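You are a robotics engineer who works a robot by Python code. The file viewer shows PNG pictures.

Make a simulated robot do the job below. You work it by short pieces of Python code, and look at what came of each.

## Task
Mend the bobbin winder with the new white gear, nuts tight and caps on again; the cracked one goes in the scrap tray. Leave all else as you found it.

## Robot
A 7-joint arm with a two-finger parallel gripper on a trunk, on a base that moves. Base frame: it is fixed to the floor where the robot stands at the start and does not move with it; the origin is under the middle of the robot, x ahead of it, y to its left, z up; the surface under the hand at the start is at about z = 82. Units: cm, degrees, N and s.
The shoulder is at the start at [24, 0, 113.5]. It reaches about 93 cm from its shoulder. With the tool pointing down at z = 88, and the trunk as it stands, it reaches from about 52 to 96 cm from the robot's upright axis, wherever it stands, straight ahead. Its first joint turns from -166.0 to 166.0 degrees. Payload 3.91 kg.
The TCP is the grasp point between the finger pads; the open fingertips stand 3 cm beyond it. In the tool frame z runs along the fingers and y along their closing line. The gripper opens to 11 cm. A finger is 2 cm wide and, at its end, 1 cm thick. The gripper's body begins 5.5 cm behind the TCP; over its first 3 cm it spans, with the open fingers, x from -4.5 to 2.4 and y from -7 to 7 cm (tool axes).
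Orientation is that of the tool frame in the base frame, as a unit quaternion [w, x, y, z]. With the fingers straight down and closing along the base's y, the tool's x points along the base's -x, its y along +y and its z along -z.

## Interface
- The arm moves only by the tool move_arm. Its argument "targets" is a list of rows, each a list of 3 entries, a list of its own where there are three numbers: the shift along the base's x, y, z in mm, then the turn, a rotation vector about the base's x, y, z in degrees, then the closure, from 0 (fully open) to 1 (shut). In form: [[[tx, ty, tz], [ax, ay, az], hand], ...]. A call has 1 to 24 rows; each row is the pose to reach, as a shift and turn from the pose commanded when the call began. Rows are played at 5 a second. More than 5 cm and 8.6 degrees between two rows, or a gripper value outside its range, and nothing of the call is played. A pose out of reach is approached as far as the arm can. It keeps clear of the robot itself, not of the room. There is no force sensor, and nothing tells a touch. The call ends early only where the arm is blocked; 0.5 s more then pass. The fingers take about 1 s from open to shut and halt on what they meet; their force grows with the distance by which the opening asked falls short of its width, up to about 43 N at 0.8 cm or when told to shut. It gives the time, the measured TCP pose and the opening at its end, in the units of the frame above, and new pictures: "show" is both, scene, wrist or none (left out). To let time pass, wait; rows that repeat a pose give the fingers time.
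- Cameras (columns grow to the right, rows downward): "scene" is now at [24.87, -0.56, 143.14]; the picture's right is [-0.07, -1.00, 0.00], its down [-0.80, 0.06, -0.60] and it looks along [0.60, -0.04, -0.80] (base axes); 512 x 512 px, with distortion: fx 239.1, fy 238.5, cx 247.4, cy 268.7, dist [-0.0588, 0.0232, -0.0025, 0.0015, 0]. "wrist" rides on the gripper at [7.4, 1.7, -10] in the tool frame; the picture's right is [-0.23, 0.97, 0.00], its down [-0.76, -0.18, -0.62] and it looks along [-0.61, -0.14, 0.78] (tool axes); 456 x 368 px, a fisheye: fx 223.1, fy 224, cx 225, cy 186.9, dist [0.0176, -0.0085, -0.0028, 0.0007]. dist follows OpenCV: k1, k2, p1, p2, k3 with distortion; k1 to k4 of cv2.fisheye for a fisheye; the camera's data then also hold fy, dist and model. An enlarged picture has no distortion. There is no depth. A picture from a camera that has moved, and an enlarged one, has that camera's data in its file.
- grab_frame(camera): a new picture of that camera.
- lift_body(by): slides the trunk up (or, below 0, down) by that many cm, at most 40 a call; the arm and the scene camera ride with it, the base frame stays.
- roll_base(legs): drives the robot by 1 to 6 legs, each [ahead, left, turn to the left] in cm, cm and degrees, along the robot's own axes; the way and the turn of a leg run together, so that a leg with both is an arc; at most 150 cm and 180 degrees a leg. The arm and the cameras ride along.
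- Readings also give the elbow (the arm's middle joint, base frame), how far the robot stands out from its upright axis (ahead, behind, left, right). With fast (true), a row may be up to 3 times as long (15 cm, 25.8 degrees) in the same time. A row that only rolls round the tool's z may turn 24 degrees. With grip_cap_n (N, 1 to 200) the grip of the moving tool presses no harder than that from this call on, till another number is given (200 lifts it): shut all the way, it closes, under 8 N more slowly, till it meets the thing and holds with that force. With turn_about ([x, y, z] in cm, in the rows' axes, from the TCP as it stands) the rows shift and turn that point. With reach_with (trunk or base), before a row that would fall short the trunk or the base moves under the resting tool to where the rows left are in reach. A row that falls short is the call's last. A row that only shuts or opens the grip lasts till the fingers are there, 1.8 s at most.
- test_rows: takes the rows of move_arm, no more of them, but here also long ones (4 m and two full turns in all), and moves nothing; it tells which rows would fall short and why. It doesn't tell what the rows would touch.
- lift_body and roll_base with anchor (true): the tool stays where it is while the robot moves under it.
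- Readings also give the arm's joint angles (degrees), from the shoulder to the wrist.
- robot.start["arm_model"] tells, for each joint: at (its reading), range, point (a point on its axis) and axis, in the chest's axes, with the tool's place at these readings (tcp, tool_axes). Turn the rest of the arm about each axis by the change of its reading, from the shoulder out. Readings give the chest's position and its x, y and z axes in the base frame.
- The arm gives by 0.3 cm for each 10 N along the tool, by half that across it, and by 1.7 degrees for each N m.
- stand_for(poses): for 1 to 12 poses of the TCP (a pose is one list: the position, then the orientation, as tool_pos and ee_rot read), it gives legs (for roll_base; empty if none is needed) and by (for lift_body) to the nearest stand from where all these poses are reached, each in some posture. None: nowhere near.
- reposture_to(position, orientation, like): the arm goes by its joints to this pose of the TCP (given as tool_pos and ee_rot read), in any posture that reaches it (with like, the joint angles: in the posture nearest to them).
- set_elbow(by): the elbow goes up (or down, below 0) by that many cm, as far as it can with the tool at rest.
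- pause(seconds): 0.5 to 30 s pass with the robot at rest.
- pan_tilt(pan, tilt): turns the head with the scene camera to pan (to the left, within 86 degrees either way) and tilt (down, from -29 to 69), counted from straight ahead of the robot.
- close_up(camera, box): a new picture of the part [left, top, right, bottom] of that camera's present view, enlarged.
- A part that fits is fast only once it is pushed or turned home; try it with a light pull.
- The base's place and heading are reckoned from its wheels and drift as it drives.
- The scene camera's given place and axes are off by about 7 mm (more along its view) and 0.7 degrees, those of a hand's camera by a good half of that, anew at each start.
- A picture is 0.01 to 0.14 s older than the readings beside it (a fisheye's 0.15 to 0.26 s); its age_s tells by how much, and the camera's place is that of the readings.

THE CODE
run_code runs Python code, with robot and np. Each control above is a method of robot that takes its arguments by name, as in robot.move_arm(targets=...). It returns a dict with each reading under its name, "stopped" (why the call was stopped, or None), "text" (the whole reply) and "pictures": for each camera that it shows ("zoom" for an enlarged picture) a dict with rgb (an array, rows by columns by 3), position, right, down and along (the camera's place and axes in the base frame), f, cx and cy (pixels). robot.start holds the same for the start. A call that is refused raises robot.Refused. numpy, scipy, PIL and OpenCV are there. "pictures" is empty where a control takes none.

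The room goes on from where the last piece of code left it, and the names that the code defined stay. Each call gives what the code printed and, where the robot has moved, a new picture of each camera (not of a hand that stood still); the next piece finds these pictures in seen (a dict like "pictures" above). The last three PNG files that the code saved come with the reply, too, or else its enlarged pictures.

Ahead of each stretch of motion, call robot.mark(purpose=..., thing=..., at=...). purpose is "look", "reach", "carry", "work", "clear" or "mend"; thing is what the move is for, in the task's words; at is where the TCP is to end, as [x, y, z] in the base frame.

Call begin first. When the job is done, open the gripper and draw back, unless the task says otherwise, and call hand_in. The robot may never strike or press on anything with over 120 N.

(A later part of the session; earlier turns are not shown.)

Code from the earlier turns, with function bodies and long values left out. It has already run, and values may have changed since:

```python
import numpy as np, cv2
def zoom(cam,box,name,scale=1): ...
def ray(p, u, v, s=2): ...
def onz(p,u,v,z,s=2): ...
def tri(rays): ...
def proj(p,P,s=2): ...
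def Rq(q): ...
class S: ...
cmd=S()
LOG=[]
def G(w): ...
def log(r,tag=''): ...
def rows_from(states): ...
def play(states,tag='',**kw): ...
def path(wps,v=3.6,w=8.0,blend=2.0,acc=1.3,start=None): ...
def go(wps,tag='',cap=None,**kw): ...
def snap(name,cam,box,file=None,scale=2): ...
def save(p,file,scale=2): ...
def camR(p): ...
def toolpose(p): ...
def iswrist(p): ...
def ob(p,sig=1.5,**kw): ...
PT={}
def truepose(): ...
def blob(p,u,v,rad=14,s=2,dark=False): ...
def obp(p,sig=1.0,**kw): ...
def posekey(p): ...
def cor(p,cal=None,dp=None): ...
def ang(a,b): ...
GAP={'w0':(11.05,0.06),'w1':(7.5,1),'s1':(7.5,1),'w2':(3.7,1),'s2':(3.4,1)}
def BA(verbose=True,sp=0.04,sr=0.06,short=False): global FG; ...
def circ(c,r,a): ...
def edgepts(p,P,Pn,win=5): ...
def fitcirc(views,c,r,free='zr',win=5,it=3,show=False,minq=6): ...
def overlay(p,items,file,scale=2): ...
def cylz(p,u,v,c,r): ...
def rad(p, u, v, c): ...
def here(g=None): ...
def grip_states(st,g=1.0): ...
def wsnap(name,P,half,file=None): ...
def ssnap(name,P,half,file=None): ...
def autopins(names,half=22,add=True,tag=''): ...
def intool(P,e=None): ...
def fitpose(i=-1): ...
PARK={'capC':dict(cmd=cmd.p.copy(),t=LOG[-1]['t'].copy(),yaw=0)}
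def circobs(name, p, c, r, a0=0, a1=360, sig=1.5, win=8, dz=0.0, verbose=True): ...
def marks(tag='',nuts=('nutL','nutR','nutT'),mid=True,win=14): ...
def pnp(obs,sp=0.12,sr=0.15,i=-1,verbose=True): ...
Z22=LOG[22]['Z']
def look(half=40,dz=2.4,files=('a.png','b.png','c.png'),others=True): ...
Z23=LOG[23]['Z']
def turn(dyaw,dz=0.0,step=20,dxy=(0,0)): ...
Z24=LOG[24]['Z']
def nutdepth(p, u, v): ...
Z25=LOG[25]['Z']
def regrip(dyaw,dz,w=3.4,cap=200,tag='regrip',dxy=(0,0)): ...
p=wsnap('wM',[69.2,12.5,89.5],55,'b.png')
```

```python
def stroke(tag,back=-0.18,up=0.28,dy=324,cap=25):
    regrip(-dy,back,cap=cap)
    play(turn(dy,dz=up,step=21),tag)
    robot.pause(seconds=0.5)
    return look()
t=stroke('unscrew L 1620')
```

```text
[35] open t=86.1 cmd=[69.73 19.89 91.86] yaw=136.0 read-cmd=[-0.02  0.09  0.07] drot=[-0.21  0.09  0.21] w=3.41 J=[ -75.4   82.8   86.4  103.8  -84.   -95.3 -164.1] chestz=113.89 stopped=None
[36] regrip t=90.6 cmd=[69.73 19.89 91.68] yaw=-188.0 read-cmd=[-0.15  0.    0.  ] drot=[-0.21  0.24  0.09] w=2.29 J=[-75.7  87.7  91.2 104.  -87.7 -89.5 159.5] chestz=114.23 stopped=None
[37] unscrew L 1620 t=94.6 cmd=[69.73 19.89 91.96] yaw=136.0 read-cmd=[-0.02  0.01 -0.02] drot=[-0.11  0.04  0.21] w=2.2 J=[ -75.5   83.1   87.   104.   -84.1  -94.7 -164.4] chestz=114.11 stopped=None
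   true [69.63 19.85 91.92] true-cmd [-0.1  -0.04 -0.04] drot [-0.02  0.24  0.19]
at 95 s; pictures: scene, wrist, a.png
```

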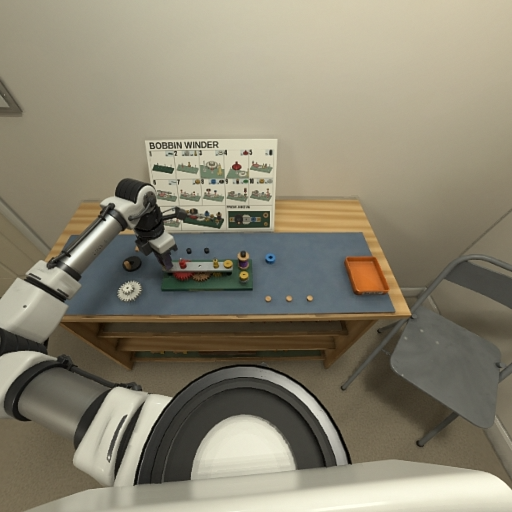

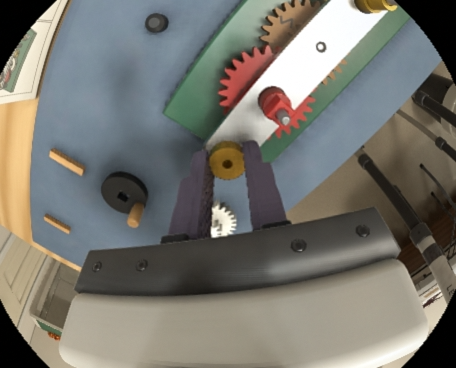

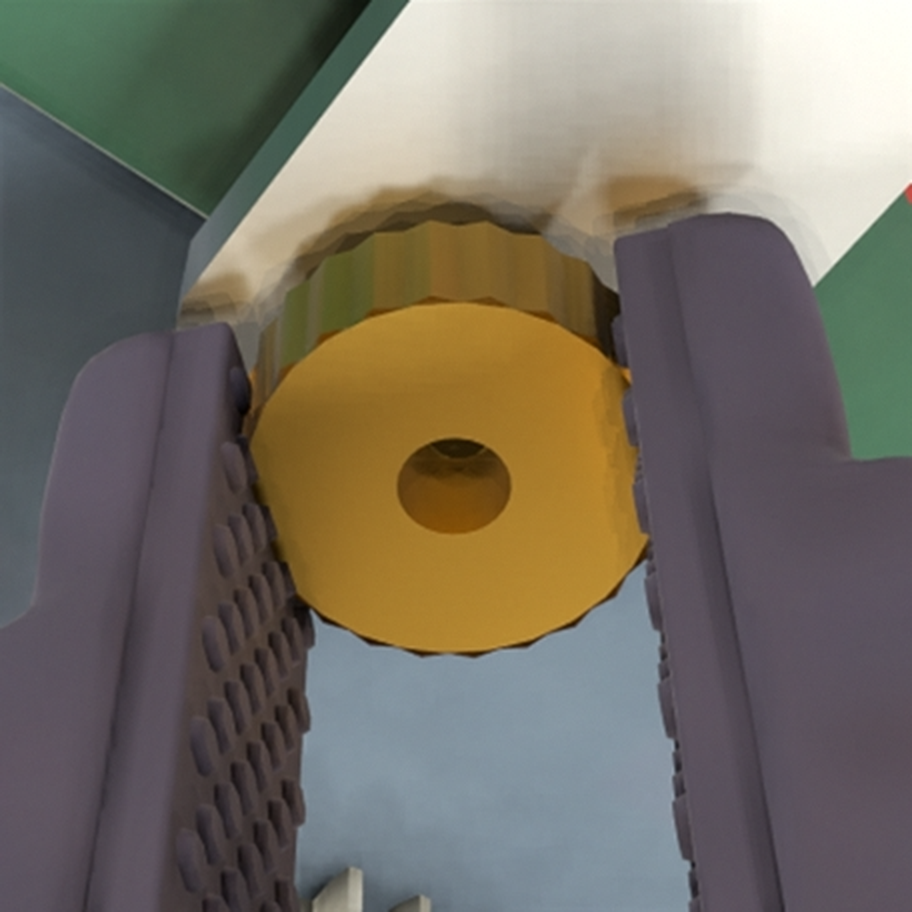

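```python
robot.mark(purpose='carry',thing='left nut',at=[72,25.5,85.9])
e=go([(69.73,19.89,93.6,136,1,0.4)],'lift nut L')
robot.pause(seconds=0.5)
t=look()
p=wsnap('wM',[69.2,12.5,89.5],55,'b.png'); print(proj(cor(p),[PT['pinC'],PT['mid']]))
ssnap('sC',PT['nutL'],16,'c.png')
```

```text
[38] lift nut L t=96.4 cmd=[69.73 19.89 93.6 ] yaw=136.0 read-cmd=[-0.13  0.04 -0.04] drot=[-0.11  0.04  0.1 ] w=2.2 J=[ -75.6   84.    85.3  104.4  -85.4  -96.  -164.5] chestz=114.11 stopped=None
   true [69.5  19.94 93.47] true-cmd [-0.23  0.05 -0.13] drot [-0.15  0.17  0.17]
[[240.36 810.37]
 [478.79 359.17]]
at 97 s; pictures: scene, wrist, a.png, b.png, c.png
```

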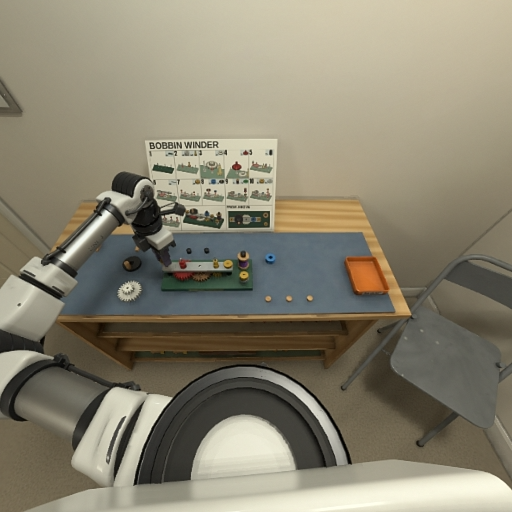

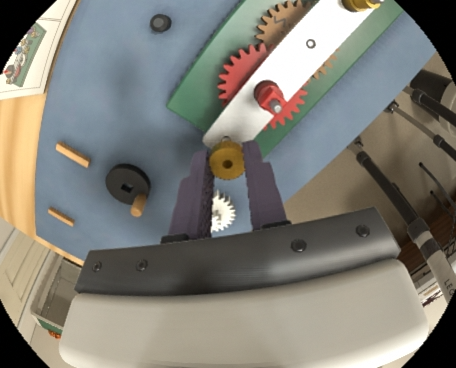

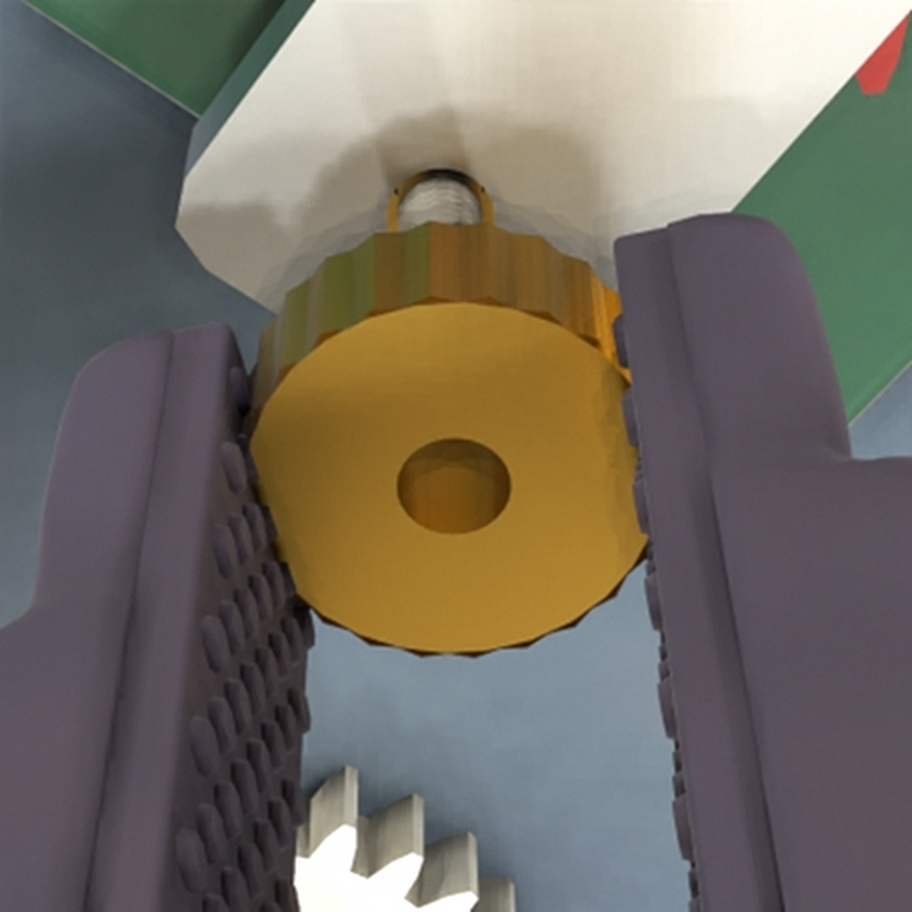

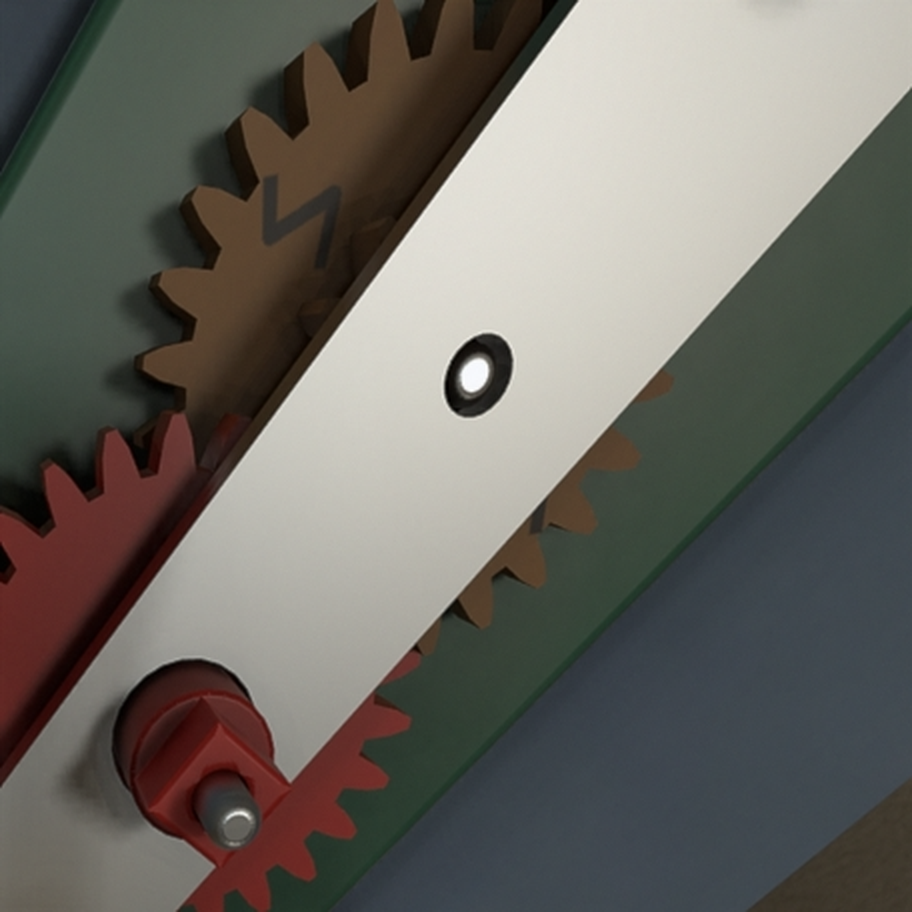

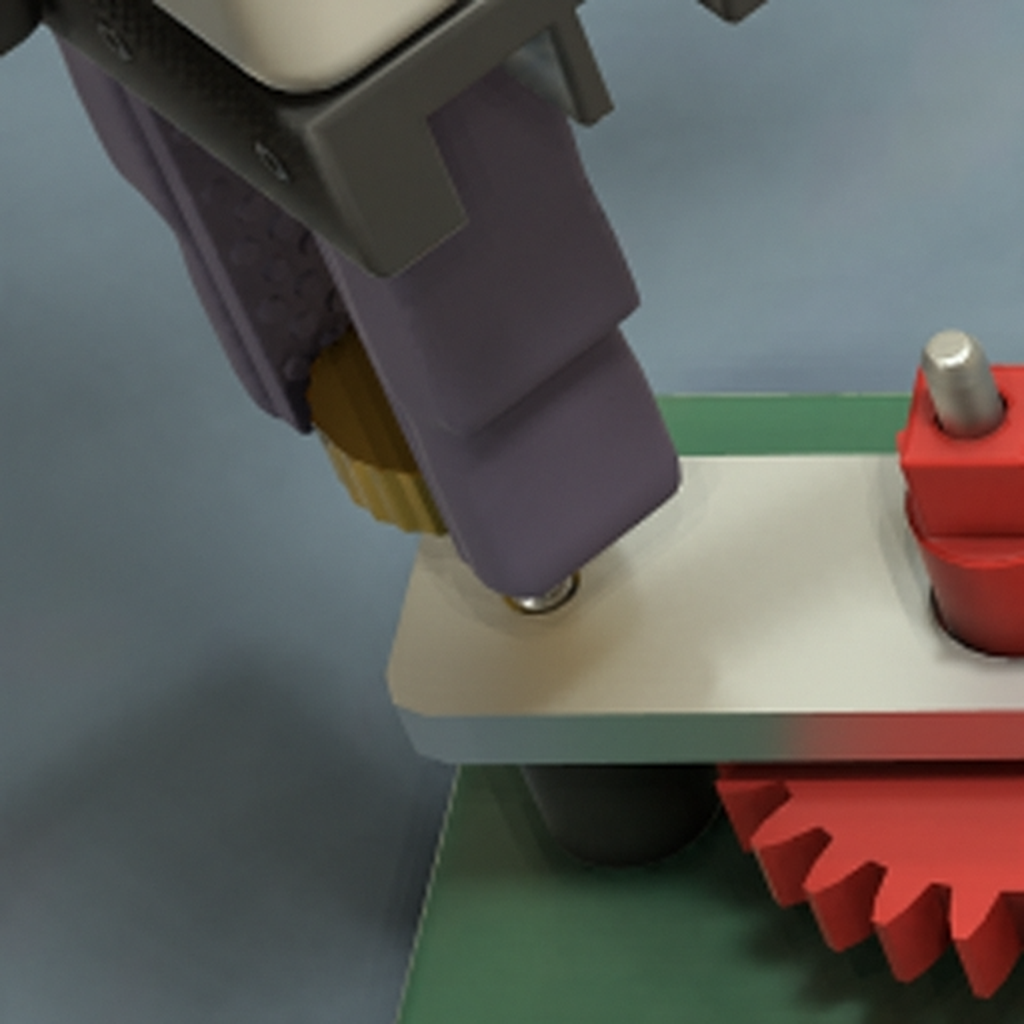

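```python
Z38=LOG[38]['Z']
t=pnp([(PT['pinC'],Z38['wM'],236,824,1.5),(PT['mid'],Z38['wM'],475,375,1.5)])
def heldcirc(p,zt,r,free='xy',arcs=((130,230),(-45,45)),x0=0.0,win=10):
    e=LOG[-1]; c=e['t']+e['R']@np.array([x0,0,zt])
    x,n,m=fitcirc([(p,cmd.yaw+a,cmd.yaw+b) for a,b in arcs],c,r,free,win=win,it=4); print('   held',x,'tool',intool(x[:3]),n,m); return x
x=heldcirc(Z38['wC'],2.2,1.22); x2=heldcirc(Z38['wC'],2.2,1.22,'xyz'); x3=heldcirc(Z38['wC'],2.2,0.33,'xyr',arcs=((0,360),))
print(x[2]-cylz(Z38['wC'],429,297,x,1.27),x[2]-cylz(Z38['wC'],431,222,x,1.27))
print(x[2]-cylz(Z23['wC'],450,312,PT['nutL'],1.27),cylz(Z23['wC'],450,312,PT['nutL'],1.27),cylz(Z23['wC'],450,236,PT['nutL'],1.27))
print('bridge top via red hole',fitcirc([(Z38['wM'],250,380),(Z22['wM'],-60,60),(Z24['wM'],110,250)],[PT['pinC'][0],PT['pinC'][1],87.92],0.92,'zr',win=4))
st=path([(70.5,22,93.7,136,1,2),(72.3,25.8,92.5,136,1,2),(72.3,25.8,87,136,1,2.5),(72.3,25.8,86.1,136,1,0.5)],blend=2)
play(st,'nut L on mat')
robot.pause(seconds=0.5)
t=look(); ssnap('sC',t-[0,0,2.5],16,'c.png')
```

```text
pnp [-0.02 -0.05  0.05  0.04 -0.12 -0.04] res [ 0.38  0.03 -0.36 -0.18]
   fit -1 [69.54 19.81 93.42] fit-cmd [-0.19 -0.08 -0.18] drot [-0.17  0.12  0.22]
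   held [69.56 19.81 91.22  1.22] tool [ 0.01 -0.02  2.2 ] 47 0.81
   held [69.62 19.7  91.45  1.22] tool [0.13 0.01 1.97] 47 0.27
   held [69.55 19.81 91.22  0.34] tool [ 0.   -0.02  2.2 ] 90 0.01
-0.010545920954768917 0.9039997627116776
2.0625766883057963 89.16082178812952 88.24880933655984
bridge top via red hole (array([69.37, 14.95, 87.86,  0.94]), 86, 0.49)
[39] nut L on mat t=98.7 cmd=[72.3 25.8 86.1] yaw=136.0 read-cmd=[-0.08 -0.11  0.  ] drot=[-0.21  0.09  0.1 ] w=2.2 J=[ -74.6   79.9   90.6   91.9  -80.   -89.8 -153.5] chestz=113.81 stopped=None
   true [72.06 25.87 86.05] true-cmd [-0.24  0.07 -0.05] drot [-0.16  0.08  0.1 ]
at 99 s; pictures: scene, wrist, a.png, c.png
```

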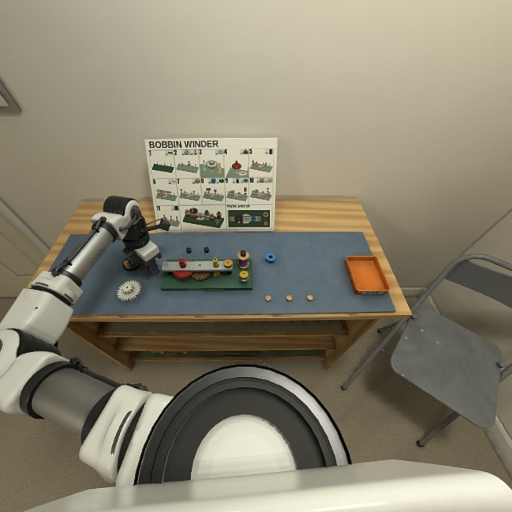

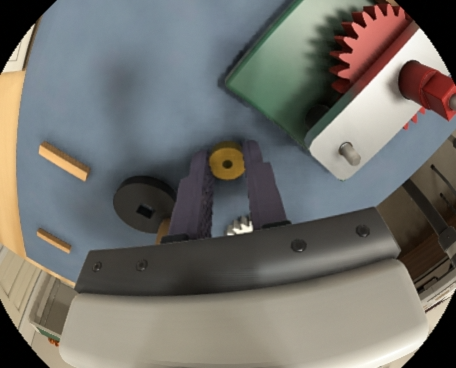

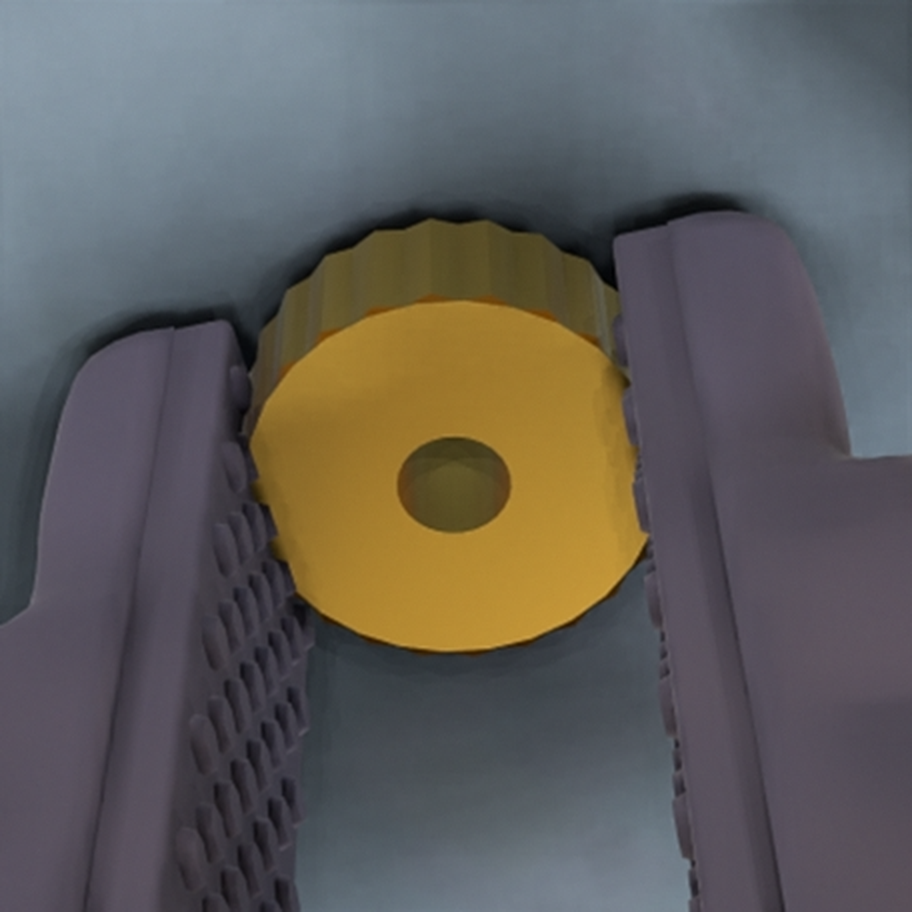

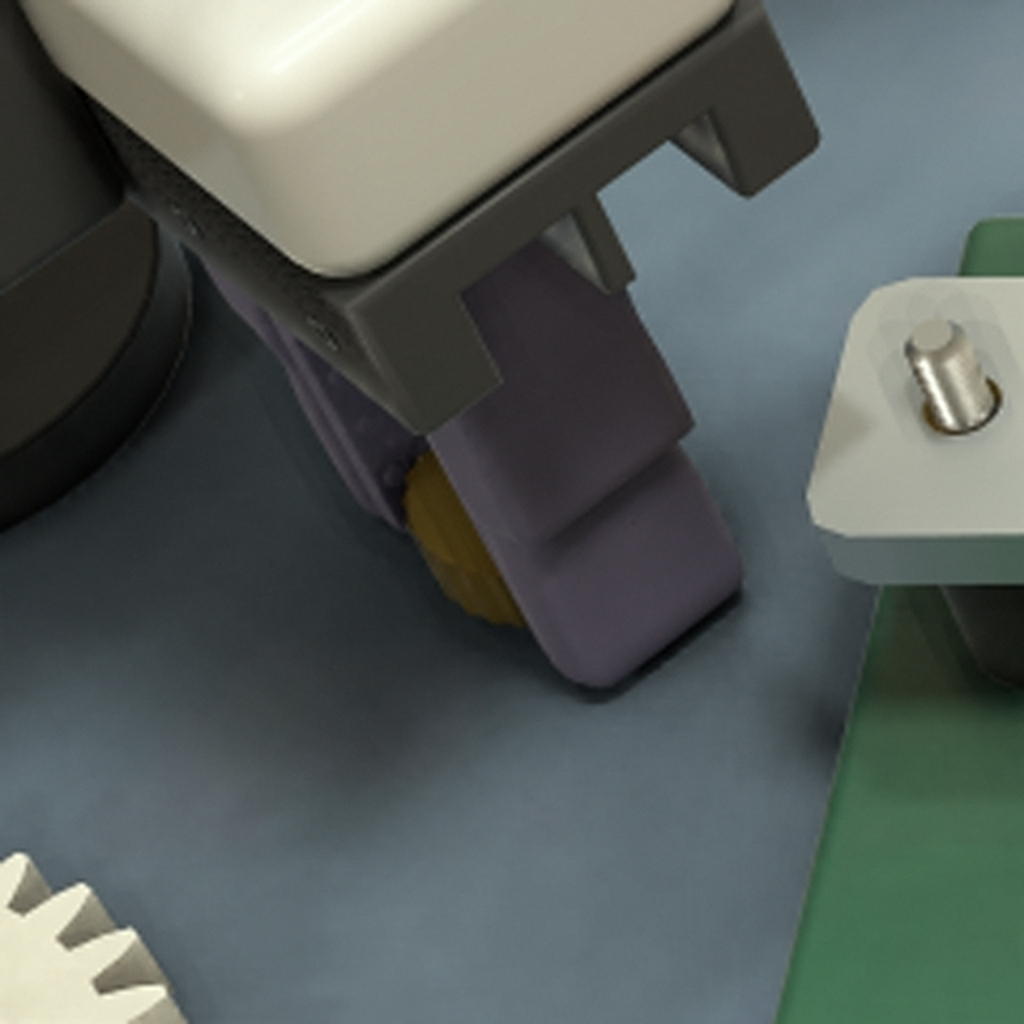

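```python
PARK['nutL']=dict(cmd=cmd.p.copy(),t=t.copy(),yaw=136)
robot.mark(purpose='clear',thing='left nut',at=[72.3,25.8,90])
play([here(G(3.6))],'release')
robot.pause(seconds=0.5)
t=look()
p=wsnap('wS',PT['nutL'],45,'b.png'); print(proj(cor(p),[PT['nutL']]))
for y in (-205,-212,110,115):
    print(y,robot.test_rows(targets=rows_from([(68.6,1.9,96,0,0),(68.6,1.9,91.3,0,0),(68.6,1.9,91.3,y,0)]))['text'][:300])
```

```text
[40] release t=99.9 cmd=[72.3 25.8 86.1] yaw=136.0 read-cmd=[-0.21  0.01 -0.03] drot=[-0.11  0.04  0.1 ] w=3.58 J=[ -74.7   79.8   90.7   91.9  -79.9  -89.7 -153.5] chestz=113.8 stopped=None
   true [72.06 25.69 85.97] true-cmd [-0.24 -0.11 -0.13] drot [-0.    0.1   0.05]
[[369.65 491.57]]
-205 every row is in reach
-212 every row is in reach
110 every row is in reach
115 every row is in reach
at 100 s; pictures: scene, wrist, a.png, b.png
```

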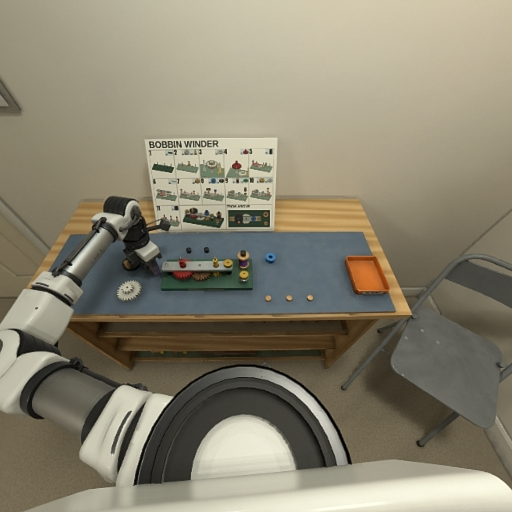

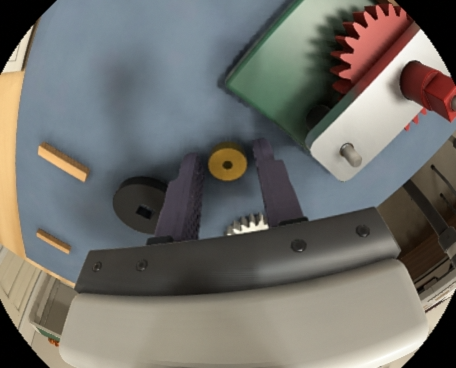

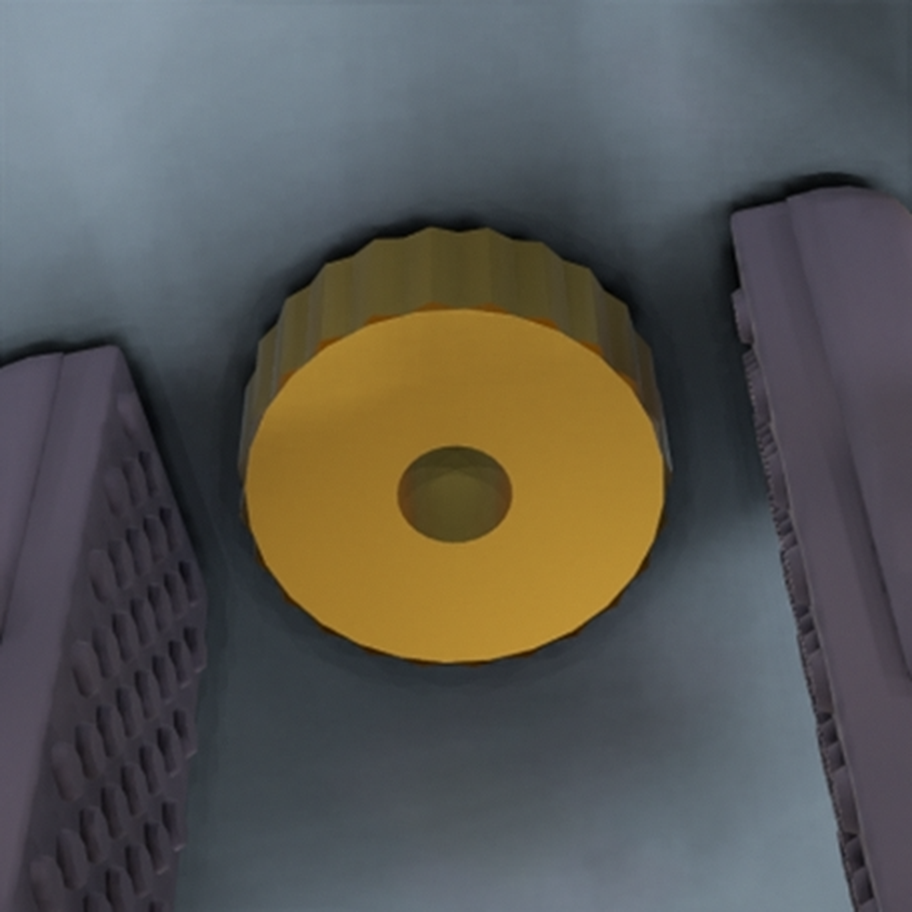

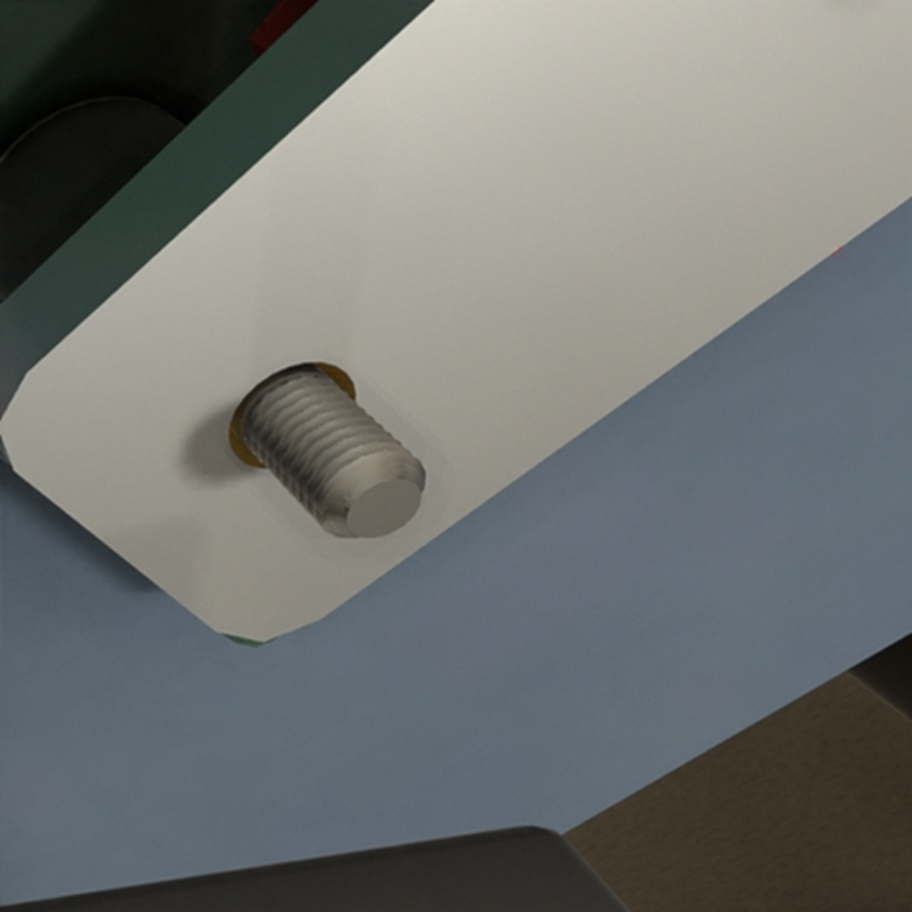

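```python
print(robot.test_rows(targets=rows_from([(68.6,1.9,96,0,0),(68.6,1.9,91.3,-100,0),(68.6,1.9,91.3,-223,0)]))['text'][:300])
robot.mark(purpose='reach',thing='right nut',at=[68.53,1.87,91.25])
st=path([(72.3,25.8,89.5,136,G(3.6),2),(72.0,24.5,97,90,G(3.2),3),(68.62,1.98,97,-200,G(3.2),3),(68.62,1.98,95.6,-223,G(3.2),1.5),(68.62,1.98,93.0,-223,G(3.2),1.2)],blend=1.5,w=22)
print(len(st)); print(np.array(st))
```

```text
every row is in reach
22
[[  72.3    25.8    86.87  136.      0.67]
 [  72.3    25.78   88.75  135.44    0.67]
 [  72.23   25.48   91.33  124.78    0.68]
 [  72.11   24.98   94.22  107.03    0.7 ]
 [  71.97   24.28   96.55   88.97    0.71]
 [  71.74   22.75   97.     67.43    0.71]
 [  71.49   21.07   97.     45.86    0.71]
 [  71.23   19.4    97.     24.3     0.71]
 [  70.98   17.72   97.      2.73    0.71]
 [  70.73   16.05   97.    -18.83    0.71]
 [  70.48   14.37   97.    -40.39    0.71]
 [  70.23   12.7    97.    -61.96    0.71]
 [  69.98   11.03   97.    -83.52    0.71]
 [  69.73    9.35   97.   -105.08    0.71]
 [  69.47    7.68   97.   -126.65    0.71]
 [  69.22    6.     97.   -148.21    0.71]
 [  68.97    4.33   97.   -169.78    0.71]
 [  68.72    2.66   97.   -191.2     0.71]
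 [  68.62    1.98   96.24 -212.52    0.71]
 [  68.62    1.98   94.93 -222.99    0.71]
 [  68.62    1.98   93.75 -223.      0.71]
 [  68.62    1.98   93.   -223.      0.71]]
at 100 s; pictures: scene, wrist
```

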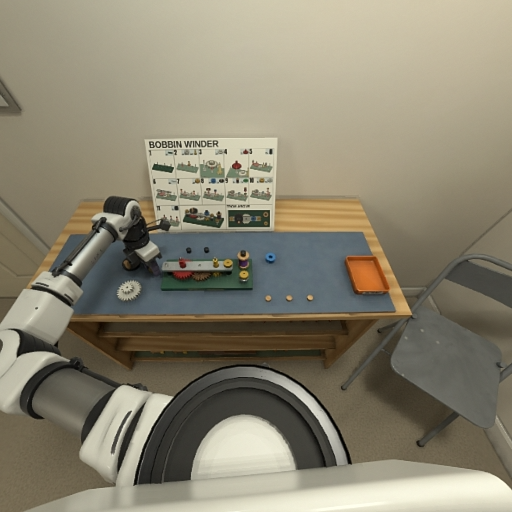

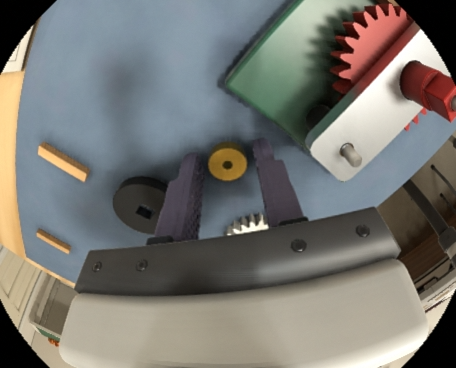

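```python
e=play(st,'above nut R',fast=True)
robot.pause(seconds=0.5)
t,_=truepose()
p=wsnap('wC',[68.6,3.0,89.8],48,'a.png'); print(proj(cor(p),[PT['nutR'],PT['pinB']]))
p=wsnap('wM',[69.2,12.5,89.5],40,'b.png'); print(proj(cor(p),[PT['pinC'],PT['mid'],PT['nutL']]))
p=wsnap('wT',[67,-2.6,88.5],45,'c.png'); print(proj(cor(p),[PT['nutT'],PT['capS']]))
```

```text
[41] above nut R t=105.2 cmd=[68.62  1.98 93.  ] yaw=-223.0 read-cmd=[-0.31  0.09 -0.21] drot=[ 0.06 -0.15 -0.07] w=3.3 J=[-60.3  85.3  87.6 115.6 -86.6 -94.2 168. ] chestz=113.76 stopped=None
   true [68.35  2.02 92.81] true-cmd [-0.27  0.04 -0.19] drot [ 0.19 -0.17  0.04]
[[551.   317.91]
 [271.5  800.41]]
[[326.74 724.33]
 [652.79 155.73]
 [218.26 717.53]]
[[534.74 607.24]
 [ 21.73 269.08]]
at 106 s; pictures: scene, wrist, a.png, b.png, c.png
```

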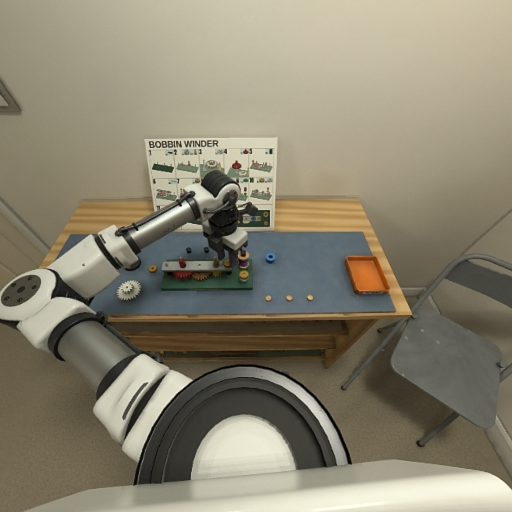

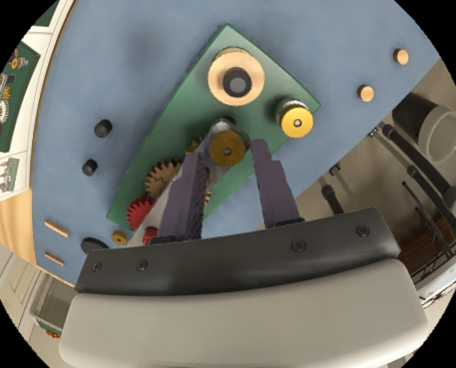

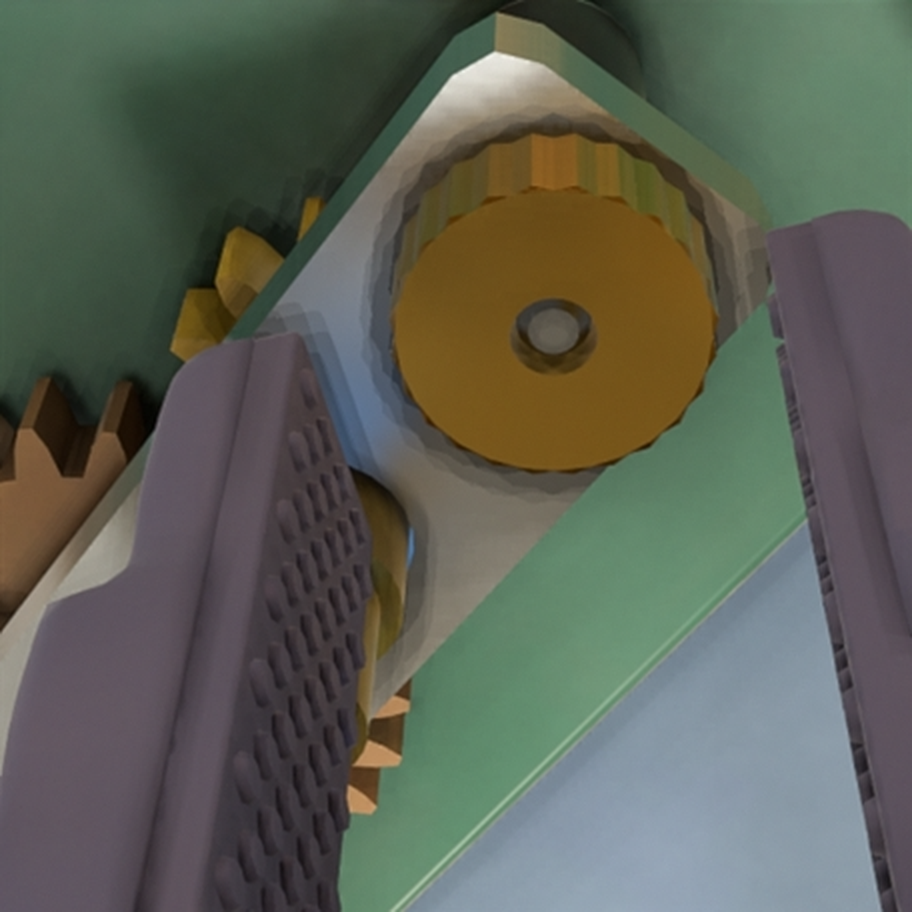

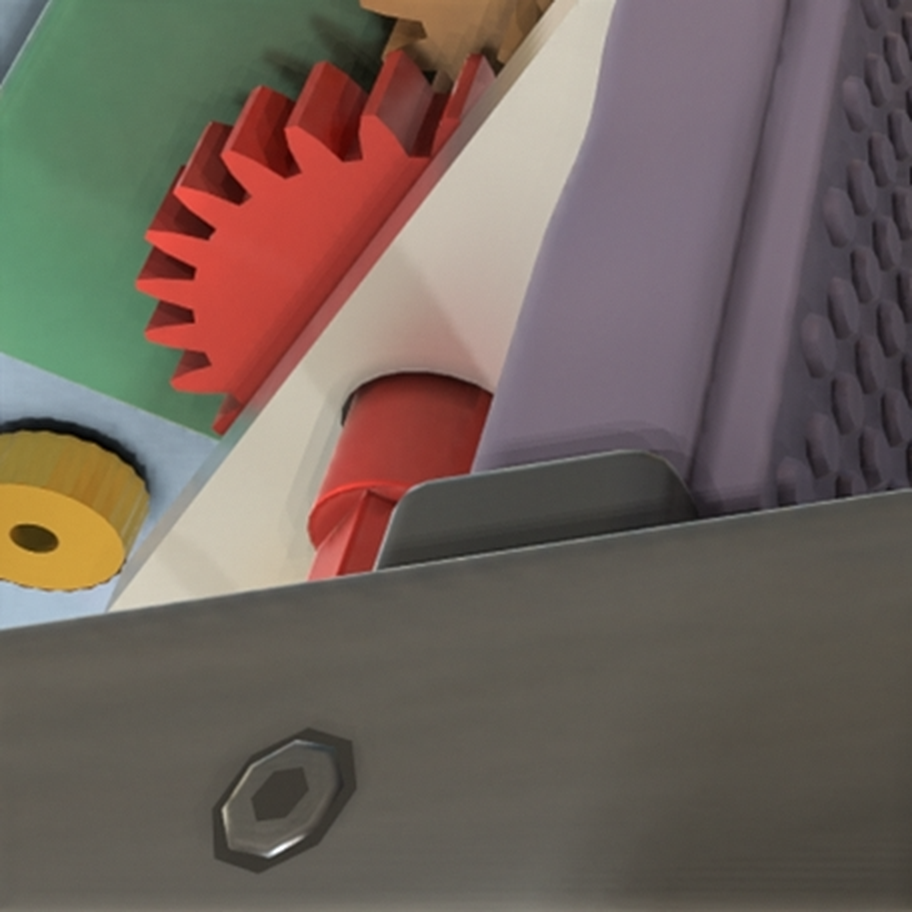

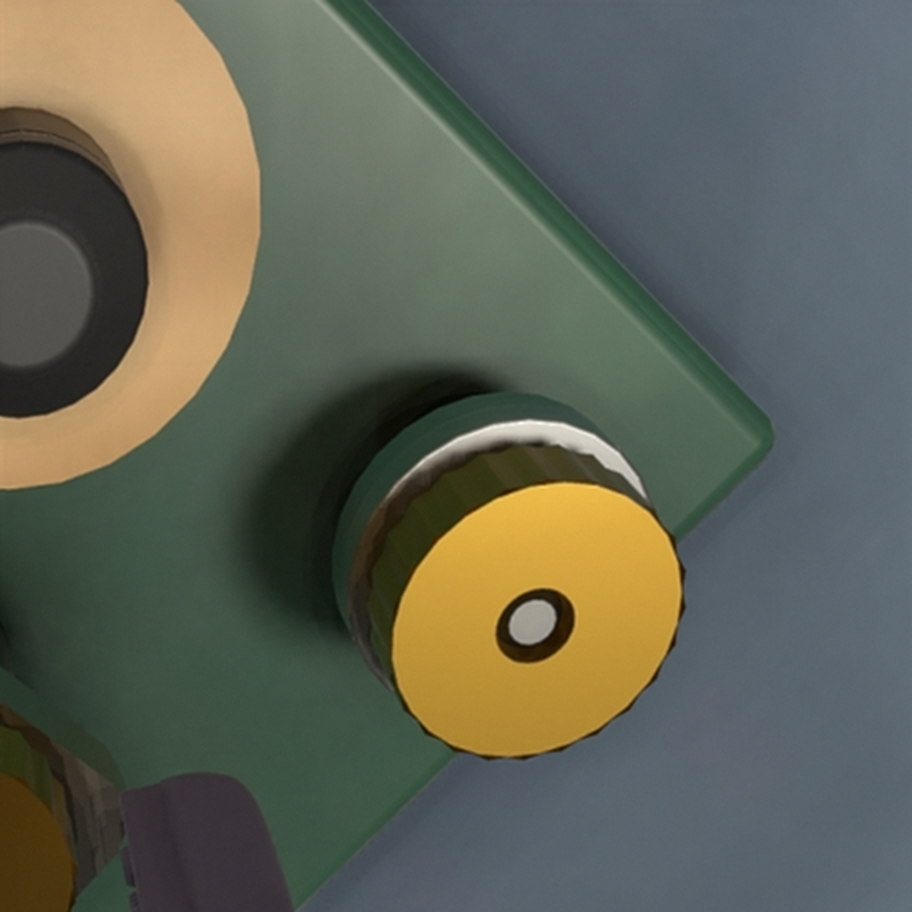

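```python
Z41=LOG[41]['Z']
obp(Z41['wC'],1.5,nutR=(553,331)); obp(Z41['wT'],1.5,nutT=(532,622))
p=wsnap('wS',PT['capS'],25,'b.png'); x,n,m=fitcirc([(p,0,360)],PT['capS']+[0.05,-0.05,0],0.47,'xyr',win=22); print(x,n,m)
u,v=proj(cor(p),x[:3])[0]; print(u,v); ob(p,3,capS=(u,v))
ob(Z23['wC'],1.5,nutL=(456,493)); ob(Z23['wM'],1.5,pinC=(168,712),mid=(540,386))
ob(Z24['wC'],1.5,nutL=(455.7,487.3)); ob(Z24['wM'],1.5,pinC=(690,537),mid=(373,391))
ob(Z38['wM'],1.5,pinC=(236,824),mid=(475,375))
BA(sp=0.09,sr=0.1,short=True); t=fitpose(41)
d=PT['nutR'][:2]-t[:2]; print(d)
```

```text
nutR (553, 331) 551.1 328.4 25.6
nutT (532, 622) 532.0 621.7 22.8
[70.86 -2.61 90.87  0.41] 90 0.22
449.8154461736304 536.7026272733265
w [-0.11 -0.    0.18 -0.17 -0.22 -0.33] [0.11 0.07 0.06 0.02 0.04 0.06]
s [ 0.15  0.38  0.24 -0.38 -0.27  0.85] [0.17 0.15 0.1  0.18 0.2  0.17]
fg [0.97 3.  ] [0.01 0.05] {'s1': 7.56, 's2': 3.41, 'w0': 11.16, 'w1': 7.58, 'w12': 4.57, 'w2': 3.81, 'w7': 3.18}
capB [68.7   5.41 92.29] [0.03 0.04 0.07]
capC [69.32 14.98 92.29] [0.03 0.03 0.07]
capS [70.91 -2.66 90.93] [0.04 0.05 0.07]
gear [64.77 31.51 85.12] [0.04 0.04 0.08]
mid [69.03 10.19 87.86] [0.03 0.03 0.07]
nutL [69.64 19.77 89.1 ] [0.03 0.03 0.07]
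nutR [68.5   1.9  89.09] [0.03 0.04 0.07]
nutT [65.11 -2.5  87.69] [0.04 0.05 0.07]
pinB [68.73  5.39 91.58] [0.03 0.04 0.07]
pinC [69.34 14.97 91.57] [0.03 0.03 0.06]
pkB [79.09  9.04 84.2 ] [0.65 0.2  1.09]
pkC [79.42 14.97 84.13] [0.14 0.04 0.23]
chi2 81.97085788720366 dof 196
  big capC [296 351] [3.67 0.47]
   fit 41 [68.38  1.98 92.83] fit-cmd [-0.24  0.   -0.17] drot [ 0.2  -0.17  0.09]
[ 0.12 -0.08]
at 106 s; pictures: b.png
```

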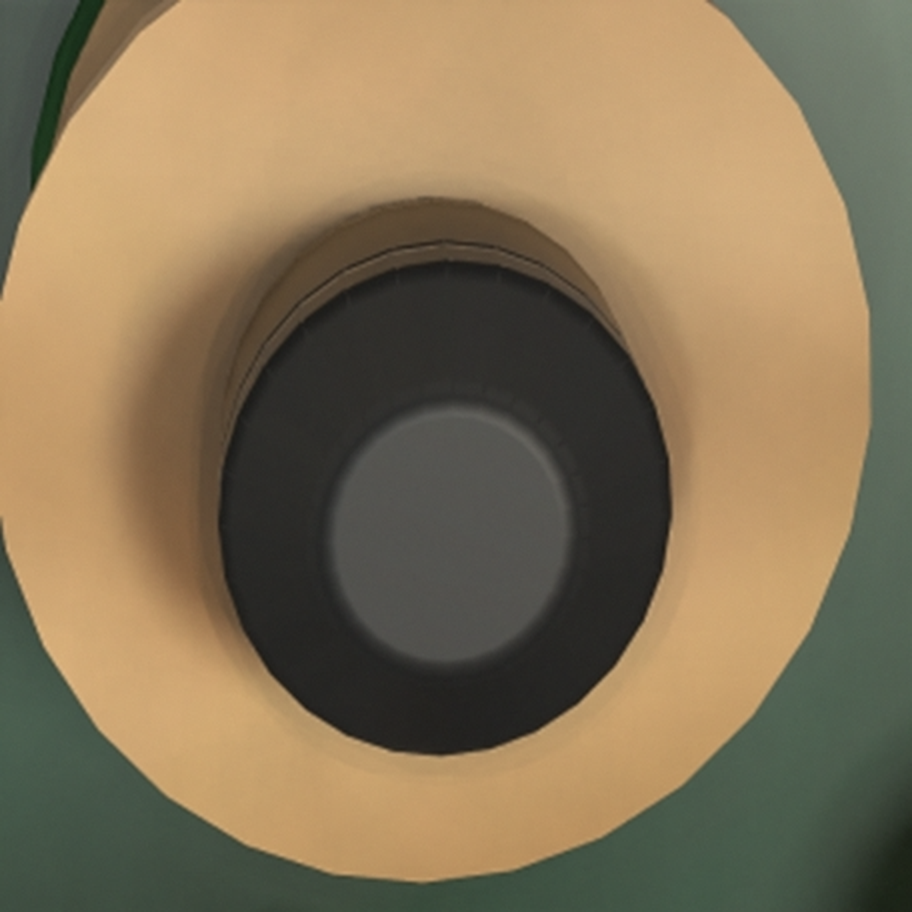

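```python
GAP['w0']=(11.17,0.04);GAP['w7']=(3.17,0.04);GAP['w12']=(4.57,0.04)
BA(sp=0.09,sr=0.1,short=True); t=fitpose(41)
st=path([(68.69,1.93,91.42,-223,G(3.2),0.8)])
play(grip_states(st),'grip nut R',grip_cap_n=200)
t=look(files=('b.png',))
robot.mark(purpose='work',thing='right nut',at=[68.5,1.9,91.4])
play(turn(326,dz=0.09,step=19),'unscrew R 326')
robot.pause(seconds=0.5)
t=look()
ssnap('sC',PT['nutR'],16,'c.png')
```

```text
w [-0.11 -0.    0.18 -0.17 -0.22 -0.37] [0.11 0.07 0.06 0.02 0.04 0.05]
s [ 0.17  0.36  0.23 -0.33 -0.26  0.8 ] [0.17 0.15 0.1  0.18 0.2  0.17]
fg [0.97 3.  ] [0.01 0.05] {'s1': 7.57, 's2': 3.42, 'w0': 11.19, 'w1': 7.59, 'w12': 4.58, 'w2': 3.81, 'w7': 3.19}
capB [68.7   5.41 92.31] [0.03 0.04 0.07]
capC [69.32 14.98 92.3 ] [0.03 0.03 0.07]
capS [70.91 -2.68 90.95] [0.04 0.05 0.07]
gear [64.76 31.53 85.14] [0.04 0.04 0.08]
mid [69.03 10.18 87.87] [0.03 0.03 0.07]
nutL [69.64 19.77 89.11] [0.03 0.03 0.07]
nutR [68.5   1.9  89.11] [0.03 0.04 0.07]
nutT [65.1  -2.52 87.7 ] [0.04 0.05 0.07]
pinB [68.73  5.39 91.6 ] [0.03 0.04 0.07]
pinC [69.34 14.97 91.59] [0.03 0.03 0.06]
pkB [79.12  9.03 84.16] [0.65 0.2  1.09]
pkC [79.41 14.97 84.16] [0.14 0.04 0.23]
chi2 76.31575339001871 dof 196
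  big capC [296 351] [3.74 0.48]
   fit 41 [68.37  1.98 92.83] fit-cmd [-0.25  0.   -0.17] drot [ 0.2  -0.17  0.09]
[42] grip nut R t=107.2 cmd=[68.69  1.93 91.42] yaw=-223.0 read-cmd=[-0.16 -0.03 -0.19] drot=[ 0.06 -0.15 -0.07] w=2.31 J=[-60.1  84.1  89.2 115.1 -84.7 -93.2 168.1] chestz=113.76 stopped=None
   true [68.43  1.91 91.21] true-cmd [-0.26 -0.02 -0.21] drot [ 0.11 -0.11  0.05]
[43] unscrew R 326 t=111.6 cmd=[68.69  1.93 91.51] yaw=103.0 read-cmd=[-0.11 -0.05 -0.22] drot=[-0.18  0.14  0.07] w=2.31 J=[ -59.8   79.1   86.1  114.9  -81.9  -98.  -157.2] chestz=113.96 stopped=None
   true [68.56  1.9  91.24] true-cmd [-0.13 -0.03 -0.27] drot [-0.13  0.2   0.12]
at 112 s; pictures: scene, wrist, b.png, a.png, c.png
```

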